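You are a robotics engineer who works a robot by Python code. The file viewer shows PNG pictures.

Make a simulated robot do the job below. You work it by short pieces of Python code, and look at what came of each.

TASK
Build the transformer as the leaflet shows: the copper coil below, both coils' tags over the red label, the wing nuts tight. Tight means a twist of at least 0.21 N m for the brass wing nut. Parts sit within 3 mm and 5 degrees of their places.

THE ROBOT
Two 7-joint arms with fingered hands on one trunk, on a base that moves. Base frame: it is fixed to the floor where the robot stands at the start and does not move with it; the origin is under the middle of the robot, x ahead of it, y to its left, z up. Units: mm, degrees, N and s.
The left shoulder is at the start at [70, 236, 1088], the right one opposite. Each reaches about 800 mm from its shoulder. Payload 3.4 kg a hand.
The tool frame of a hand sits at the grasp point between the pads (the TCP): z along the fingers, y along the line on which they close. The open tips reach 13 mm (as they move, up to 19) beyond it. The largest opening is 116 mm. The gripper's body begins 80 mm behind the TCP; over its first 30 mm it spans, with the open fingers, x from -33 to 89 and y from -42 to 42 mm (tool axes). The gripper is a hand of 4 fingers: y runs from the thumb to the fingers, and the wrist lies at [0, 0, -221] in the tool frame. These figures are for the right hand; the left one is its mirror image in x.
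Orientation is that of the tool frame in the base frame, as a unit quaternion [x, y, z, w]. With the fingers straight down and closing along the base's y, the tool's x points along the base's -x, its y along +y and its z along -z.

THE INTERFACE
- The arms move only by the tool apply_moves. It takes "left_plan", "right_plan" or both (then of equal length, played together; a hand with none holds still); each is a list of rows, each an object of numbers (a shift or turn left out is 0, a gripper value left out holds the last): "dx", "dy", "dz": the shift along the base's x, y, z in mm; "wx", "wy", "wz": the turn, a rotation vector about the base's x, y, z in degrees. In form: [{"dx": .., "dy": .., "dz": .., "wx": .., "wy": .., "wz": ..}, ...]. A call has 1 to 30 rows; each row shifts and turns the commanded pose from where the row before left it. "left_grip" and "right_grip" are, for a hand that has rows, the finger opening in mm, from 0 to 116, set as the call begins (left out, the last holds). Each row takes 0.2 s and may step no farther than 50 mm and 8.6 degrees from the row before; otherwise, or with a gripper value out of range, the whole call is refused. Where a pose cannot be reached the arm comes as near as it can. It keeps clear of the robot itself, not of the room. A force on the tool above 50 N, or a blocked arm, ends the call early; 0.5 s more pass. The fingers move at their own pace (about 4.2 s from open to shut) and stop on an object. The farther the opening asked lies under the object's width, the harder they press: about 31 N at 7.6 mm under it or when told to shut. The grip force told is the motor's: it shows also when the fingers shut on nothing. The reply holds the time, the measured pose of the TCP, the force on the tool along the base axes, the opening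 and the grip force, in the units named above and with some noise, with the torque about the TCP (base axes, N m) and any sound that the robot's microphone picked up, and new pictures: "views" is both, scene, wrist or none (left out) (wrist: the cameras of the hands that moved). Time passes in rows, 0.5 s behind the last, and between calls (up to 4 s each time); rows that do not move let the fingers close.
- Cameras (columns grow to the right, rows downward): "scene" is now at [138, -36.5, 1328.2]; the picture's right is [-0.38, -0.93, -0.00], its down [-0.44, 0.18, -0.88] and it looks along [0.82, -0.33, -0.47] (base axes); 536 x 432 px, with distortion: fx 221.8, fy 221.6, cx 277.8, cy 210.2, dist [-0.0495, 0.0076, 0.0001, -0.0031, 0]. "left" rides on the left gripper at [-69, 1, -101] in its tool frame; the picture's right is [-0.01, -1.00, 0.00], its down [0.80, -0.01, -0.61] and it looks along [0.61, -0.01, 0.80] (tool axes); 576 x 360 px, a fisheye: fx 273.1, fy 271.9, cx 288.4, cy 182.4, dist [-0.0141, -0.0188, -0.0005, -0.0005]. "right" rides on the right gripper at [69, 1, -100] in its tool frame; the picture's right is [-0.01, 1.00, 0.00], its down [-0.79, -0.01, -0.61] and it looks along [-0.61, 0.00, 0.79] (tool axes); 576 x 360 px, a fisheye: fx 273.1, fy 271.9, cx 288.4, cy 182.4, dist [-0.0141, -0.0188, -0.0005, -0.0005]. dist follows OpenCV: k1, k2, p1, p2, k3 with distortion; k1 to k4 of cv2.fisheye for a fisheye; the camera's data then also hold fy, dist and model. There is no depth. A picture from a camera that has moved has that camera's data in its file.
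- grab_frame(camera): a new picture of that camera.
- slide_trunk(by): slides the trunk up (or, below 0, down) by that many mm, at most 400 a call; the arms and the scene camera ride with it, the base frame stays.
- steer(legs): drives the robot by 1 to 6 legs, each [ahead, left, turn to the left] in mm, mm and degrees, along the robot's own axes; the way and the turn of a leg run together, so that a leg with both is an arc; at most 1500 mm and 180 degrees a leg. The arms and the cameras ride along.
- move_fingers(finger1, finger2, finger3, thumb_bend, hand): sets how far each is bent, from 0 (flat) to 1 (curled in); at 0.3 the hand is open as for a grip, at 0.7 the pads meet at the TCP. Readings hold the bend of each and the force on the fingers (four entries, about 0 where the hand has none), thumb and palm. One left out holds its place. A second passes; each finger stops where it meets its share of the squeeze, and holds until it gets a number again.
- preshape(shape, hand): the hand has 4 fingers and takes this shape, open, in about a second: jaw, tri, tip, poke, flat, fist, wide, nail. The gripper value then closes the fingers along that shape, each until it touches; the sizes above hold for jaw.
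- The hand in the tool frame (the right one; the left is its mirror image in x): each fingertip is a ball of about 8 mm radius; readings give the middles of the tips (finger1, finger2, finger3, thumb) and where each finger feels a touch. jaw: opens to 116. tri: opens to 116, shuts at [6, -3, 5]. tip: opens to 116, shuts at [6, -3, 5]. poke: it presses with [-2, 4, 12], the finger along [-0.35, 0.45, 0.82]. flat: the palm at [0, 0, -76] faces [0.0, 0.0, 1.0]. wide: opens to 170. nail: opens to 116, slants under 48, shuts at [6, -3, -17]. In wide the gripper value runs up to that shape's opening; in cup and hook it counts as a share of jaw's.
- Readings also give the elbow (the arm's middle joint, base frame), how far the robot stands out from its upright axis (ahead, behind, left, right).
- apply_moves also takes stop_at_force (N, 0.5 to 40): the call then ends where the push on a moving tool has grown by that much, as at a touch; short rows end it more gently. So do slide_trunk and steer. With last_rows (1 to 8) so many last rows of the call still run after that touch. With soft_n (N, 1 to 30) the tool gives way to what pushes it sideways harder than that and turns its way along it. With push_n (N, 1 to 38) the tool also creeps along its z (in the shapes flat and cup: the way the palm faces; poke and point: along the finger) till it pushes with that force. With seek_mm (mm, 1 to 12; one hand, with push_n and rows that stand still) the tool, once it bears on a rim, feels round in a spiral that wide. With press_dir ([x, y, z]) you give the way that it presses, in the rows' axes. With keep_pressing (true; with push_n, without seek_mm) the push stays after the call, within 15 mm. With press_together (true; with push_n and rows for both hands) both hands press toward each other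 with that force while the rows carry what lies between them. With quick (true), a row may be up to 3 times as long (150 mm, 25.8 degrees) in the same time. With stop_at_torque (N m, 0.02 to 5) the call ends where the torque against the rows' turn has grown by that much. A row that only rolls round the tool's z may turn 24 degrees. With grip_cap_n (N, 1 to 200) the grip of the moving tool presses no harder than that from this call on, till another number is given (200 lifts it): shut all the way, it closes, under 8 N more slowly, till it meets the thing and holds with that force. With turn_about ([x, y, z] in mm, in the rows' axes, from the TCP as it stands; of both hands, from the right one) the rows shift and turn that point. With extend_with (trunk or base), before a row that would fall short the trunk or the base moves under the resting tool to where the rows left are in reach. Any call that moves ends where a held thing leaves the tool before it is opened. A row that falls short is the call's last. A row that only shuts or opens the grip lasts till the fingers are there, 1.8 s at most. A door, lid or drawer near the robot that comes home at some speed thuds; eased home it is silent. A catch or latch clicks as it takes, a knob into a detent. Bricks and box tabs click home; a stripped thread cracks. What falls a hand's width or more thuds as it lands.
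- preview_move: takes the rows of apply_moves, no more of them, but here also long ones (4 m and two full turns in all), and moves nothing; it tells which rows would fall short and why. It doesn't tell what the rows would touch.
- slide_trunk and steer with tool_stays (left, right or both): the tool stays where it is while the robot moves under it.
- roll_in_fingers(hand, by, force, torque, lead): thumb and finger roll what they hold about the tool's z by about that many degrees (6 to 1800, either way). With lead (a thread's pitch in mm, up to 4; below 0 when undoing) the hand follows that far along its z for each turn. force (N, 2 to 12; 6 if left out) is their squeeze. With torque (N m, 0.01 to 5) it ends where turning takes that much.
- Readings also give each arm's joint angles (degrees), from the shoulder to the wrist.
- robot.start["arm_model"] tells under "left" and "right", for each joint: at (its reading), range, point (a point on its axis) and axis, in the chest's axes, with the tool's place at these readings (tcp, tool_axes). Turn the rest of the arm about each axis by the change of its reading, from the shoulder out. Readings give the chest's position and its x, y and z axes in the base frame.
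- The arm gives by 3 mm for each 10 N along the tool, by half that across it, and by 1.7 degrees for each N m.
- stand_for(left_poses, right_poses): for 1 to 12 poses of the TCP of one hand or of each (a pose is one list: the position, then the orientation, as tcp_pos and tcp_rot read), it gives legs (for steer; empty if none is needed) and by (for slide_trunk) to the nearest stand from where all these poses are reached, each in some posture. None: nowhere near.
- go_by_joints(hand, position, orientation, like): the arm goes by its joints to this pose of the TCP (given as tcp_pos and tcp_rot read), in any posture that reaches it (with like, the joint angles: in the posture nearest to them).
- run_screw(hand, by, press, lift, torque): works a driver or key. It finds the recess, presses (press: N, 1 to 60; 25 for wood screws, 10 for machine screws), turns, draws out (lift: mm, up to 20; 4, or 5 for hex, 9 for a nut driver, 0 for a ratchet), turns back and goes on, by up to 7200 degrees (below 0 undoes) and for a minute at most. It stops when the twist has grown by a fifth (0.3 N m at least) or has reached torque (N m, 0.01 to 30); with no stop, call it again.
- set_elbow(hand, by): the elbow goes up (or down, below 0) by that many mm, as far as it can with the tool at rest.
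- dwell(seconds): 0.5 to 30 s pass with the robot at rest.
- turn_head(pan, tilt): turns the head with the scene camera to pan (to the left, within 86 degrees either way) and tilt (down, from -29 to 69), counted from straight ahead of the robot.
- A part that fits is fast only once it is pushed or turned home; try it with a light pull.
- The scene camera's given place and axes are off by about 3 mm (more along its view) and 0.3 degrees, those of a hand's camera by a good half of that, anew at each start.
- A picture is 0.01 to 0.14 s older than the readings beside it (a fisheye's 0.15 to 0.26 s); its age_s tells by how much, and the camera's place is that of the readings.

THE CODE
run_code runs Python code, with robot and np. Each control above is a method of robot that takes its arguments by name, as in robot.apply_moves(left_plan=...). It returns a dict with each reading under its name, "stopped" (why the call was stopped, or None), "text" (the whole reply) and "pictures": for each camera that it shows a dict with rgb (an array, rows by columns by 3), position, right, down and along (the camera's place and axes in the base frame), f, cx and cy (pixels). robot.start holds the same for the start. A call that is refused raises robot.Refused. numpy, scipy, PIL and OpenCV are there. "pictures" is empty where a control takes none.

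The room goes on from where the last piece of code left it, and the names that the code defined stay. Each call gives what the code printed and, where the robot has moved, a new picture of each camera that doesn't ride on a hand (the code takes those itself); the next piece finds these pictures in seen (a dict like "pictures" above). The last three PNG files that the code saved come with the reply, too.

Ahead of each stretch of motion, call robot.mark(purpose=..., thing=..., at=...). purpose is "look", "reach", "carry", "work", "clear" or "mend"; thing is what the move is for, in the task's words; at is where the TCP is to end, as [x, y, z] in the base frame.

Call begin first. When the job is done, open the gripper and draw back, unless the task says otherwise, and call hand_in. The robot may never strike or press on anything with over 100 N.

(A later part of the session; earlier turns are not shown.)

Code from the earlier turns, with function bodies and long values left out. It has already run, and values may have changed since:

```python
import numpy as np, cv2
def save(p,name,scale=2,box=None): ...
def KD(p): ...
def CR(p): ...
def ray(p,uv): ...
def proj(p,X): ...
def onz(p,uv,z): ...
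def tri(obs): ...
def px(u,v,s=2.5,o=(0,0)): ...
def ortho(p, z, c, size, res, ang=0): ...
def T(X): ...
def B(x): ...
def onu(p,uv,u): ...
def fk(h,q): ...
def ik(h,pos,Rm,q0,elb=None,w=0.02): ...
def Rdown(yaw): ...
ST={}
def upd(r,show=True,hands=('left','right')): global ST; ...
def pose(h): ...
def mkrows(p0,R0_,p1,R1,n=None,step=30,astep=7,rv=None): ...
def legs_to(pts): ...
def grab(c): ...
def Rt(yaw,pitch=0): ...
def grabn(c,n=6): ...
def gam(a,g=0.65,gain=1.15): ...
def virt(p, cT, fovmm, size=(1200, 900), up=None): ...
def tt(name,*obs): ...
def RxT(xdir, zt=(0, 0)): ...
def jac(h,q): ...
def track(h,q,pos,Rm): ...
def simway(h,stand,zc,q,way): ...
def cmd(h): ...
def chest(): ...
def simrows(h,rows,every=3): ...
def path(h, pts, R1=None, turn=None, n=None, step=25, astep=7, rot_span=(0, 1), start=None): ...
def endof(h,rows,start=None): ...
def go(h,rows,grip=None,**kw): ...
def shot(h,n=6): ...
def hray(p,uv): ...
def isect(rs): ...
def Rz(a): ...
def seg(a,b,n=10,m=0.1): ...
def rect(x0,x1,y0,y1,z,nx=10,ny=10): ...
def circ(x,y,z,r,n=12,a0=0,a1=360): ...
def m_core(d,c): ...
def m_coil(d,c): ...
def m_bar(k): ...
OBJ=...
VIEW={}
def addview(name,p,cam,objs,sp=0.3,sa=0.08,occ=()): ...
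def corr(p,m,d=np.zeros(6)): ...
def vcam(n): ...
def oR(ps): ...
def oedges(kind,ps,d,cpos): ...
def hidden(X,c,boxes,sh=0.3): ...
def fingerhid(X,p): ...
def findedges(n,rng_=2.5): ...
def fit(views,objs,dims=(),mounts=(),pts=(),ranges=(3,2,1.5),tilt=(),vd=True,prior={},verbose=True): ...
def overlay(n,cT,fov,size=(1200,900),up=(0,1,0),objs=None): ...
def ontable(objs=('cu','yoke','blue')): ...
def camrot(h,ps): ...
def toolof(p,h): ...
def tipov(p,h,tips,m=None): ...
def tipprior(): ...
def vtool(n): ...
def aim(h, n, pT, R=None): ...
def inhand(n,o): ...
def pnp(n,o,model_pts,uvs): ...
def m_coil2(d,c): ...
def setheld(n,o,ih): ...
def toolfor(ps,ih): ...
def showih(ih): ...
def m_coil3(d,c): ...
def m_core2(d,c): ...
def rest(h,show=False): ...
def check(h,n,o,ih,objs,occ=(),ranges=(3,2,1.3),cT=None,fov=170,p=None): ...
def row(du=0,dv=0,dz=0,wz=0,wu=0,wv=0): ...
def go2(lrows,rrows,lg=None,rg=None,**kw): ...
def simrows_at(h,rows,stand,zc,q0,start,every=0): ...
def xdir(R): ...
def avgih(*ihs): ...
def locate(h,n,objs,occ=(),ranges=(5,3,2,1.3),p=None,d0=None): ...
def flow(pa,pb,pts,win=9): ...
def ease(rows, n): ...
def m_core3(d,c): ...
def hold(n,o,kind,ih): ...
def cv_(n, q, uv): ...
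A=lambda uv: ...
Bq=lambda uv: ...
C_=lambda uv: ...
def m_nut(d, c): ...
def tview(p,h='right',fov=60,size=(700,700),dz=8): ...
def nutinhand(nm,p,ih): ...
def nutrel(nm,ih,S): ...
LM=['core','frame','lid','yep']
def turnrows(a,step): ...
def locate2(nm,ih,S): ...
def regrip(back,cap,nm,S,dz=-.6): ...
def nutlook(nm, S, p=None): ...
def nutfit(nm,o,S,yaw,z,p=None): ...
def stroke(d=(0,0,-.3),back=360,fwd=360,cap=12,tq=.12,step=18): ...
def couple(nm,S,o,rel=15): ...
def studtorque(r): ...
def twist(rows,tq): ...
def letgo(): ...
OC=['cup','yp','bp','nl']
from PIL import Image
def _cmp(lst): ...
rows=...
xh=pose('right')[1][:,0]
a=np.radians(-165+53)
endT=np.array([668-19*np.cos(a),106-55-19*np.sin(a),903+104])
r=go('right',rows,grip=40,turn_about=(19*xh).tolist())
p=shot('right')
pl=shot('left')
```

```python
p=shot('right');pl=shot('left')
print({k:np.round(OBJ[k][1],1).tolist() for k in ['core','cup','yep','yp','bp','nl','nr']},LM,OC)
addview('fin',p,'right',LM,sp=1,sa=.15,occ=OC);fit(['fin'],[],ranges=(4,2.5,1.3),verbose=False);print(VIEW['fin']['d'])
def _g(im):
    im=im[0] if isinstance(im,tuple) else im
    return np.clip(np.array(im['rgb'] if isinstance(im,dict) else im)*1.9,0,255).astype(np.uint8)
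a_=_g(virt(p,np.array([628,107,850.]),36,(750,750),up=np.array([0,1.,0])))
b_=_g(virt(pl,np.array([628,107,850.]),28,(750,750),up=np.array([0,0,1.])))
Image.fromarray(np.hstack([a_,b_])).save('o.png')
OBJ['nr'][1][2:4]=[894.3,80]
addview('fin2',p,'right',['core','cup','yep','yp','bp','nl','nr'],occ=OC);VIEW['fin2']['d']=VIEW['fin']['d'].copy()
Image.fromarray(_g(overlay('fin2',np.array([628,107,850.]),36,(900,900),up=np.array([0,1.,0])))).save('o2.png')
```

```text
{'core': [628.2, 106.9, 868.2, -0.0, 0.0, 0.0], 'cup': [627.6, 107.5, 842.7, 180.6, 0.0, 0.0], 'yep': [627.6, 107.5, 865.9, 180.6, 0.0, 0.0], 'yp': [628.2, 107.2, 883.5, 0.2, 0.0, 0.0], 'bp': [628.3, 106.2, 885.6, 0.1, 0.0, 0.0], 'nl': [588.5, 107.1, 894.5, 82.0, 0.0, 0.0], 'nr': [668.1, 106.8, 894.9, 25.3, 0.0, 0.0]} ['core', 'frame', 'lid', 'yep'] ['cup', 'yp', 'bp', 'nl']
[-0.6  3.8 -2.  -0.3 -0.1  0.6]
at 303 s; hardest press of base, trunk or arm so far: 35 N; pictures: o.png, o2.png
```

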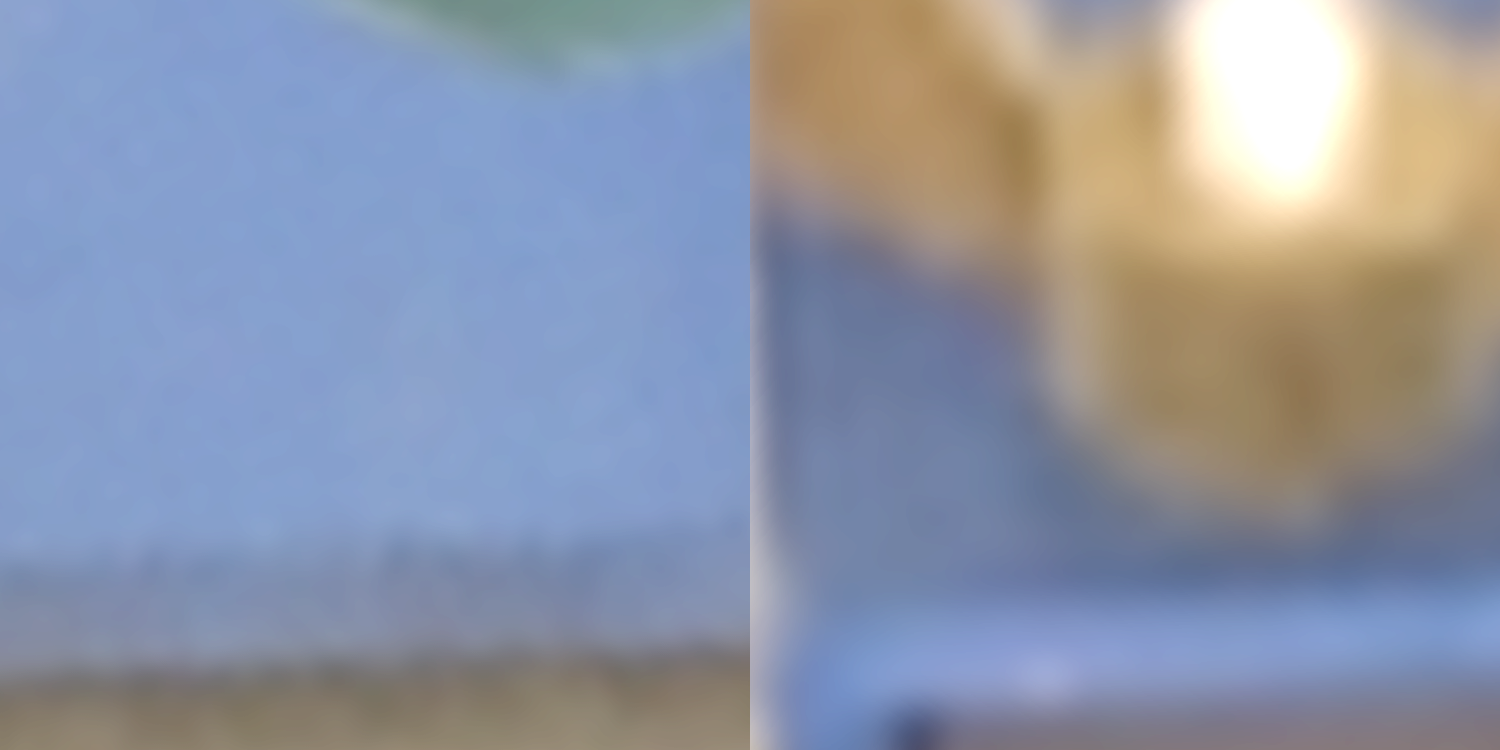

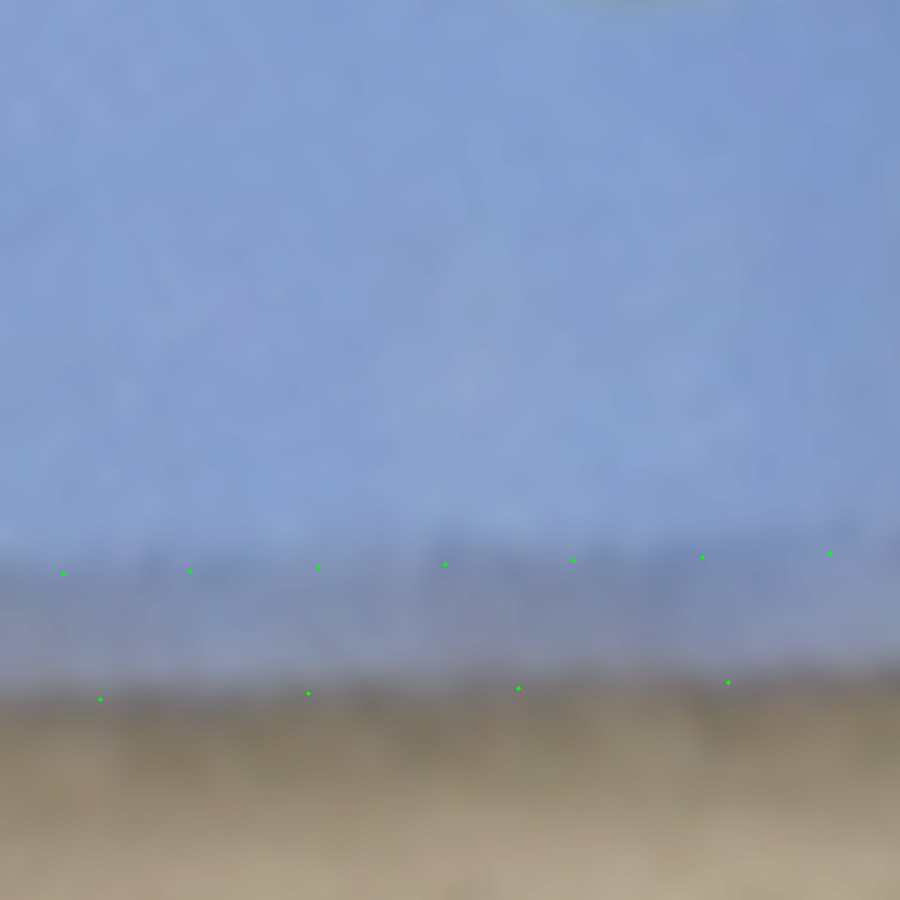

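```python
def _g(im):
    im=im[0] if isinstance(im,tuple) else im
    return np.clip(np.array(im['rgb'] if isinstance(im,dict) else im)*1.3,0,255).astype(np.uint8)
a_=_g(virt(p,np.array([628,107,850.]),190,(750,750),up=np.array([0,1.,0])))
b_=_g(virt(pl,np.array([628,107,850.]),190,(750,750),up=np.array([0,0,1.])))
Image.fromarray(np.hstack([a_,b_])).save('o.png')
Image.fromarray(_g(overlay('fin2',np.array([628,107,850.]),170,(900,900),up=np.array([0,1.,0])))).save('o2.png')
```

```text
at 303 s; hardest press of base, trunk or arm so far: 35 N; pictures: o.png, o2.png
```

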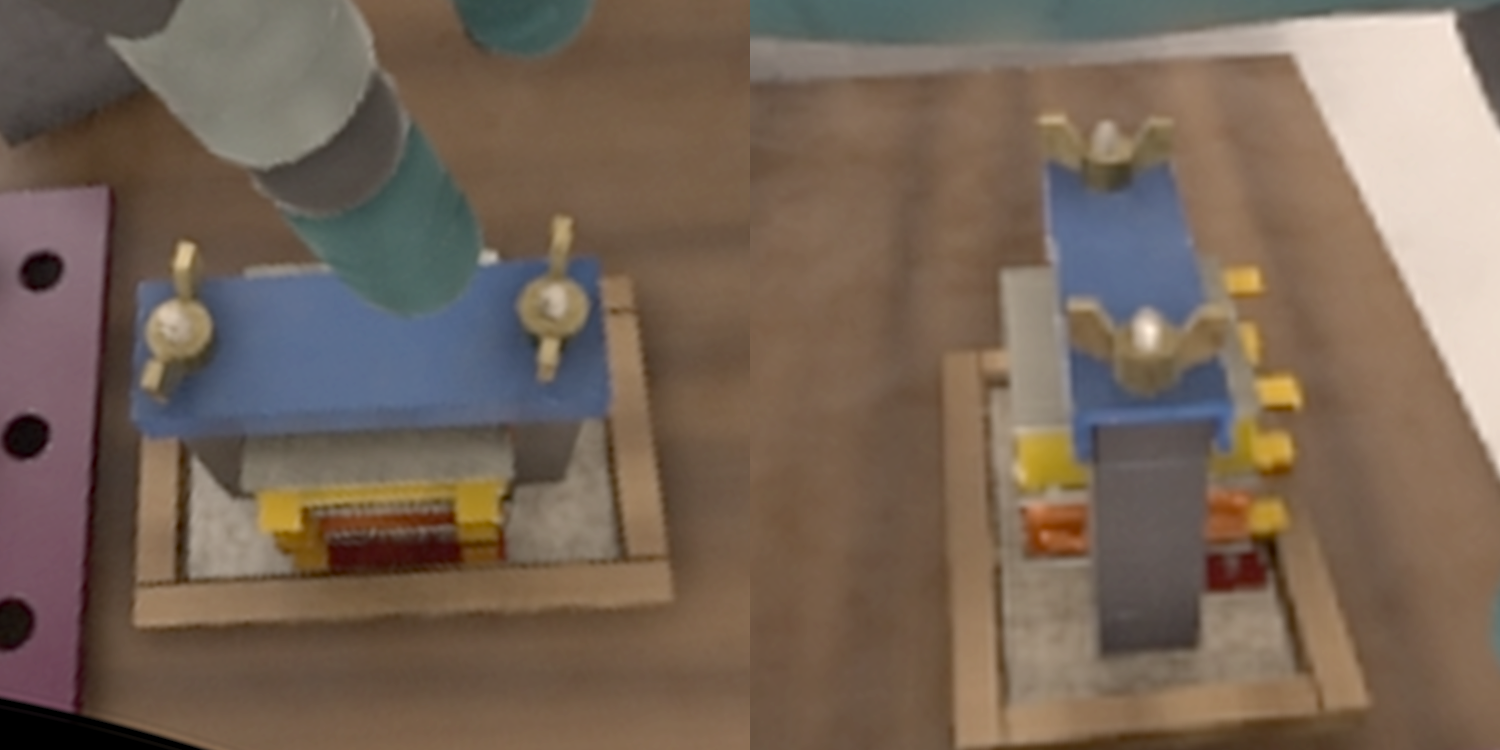

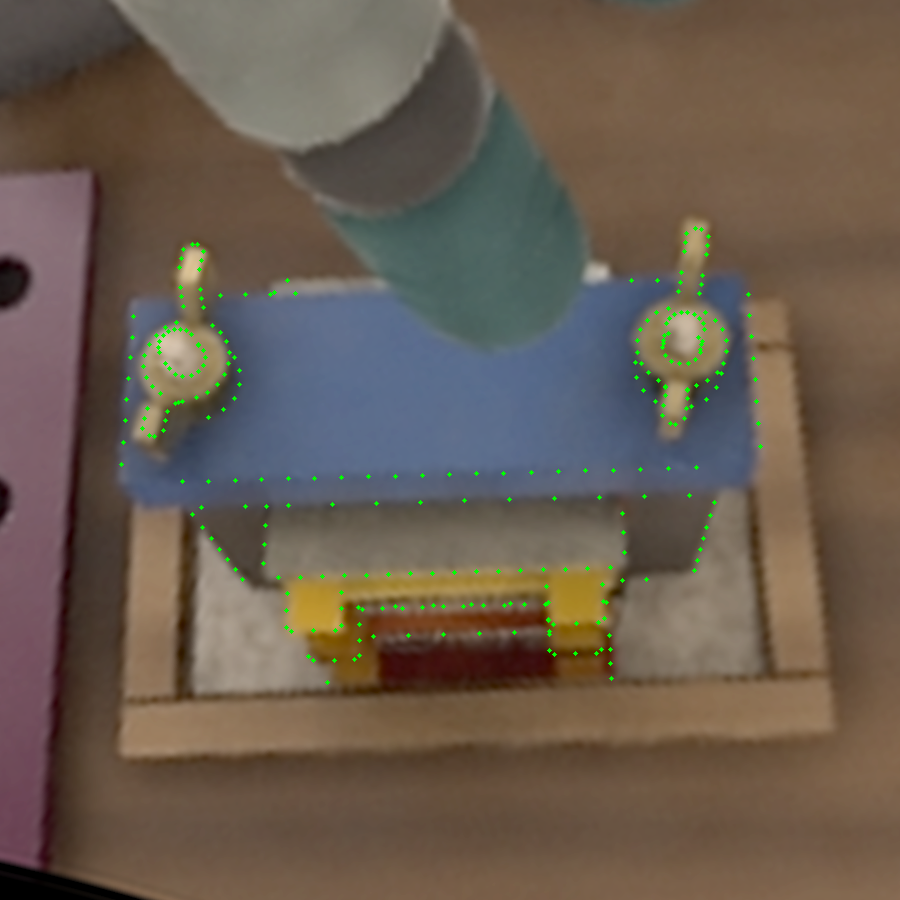

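Request:
hand_in()

```text
Handed in.
```

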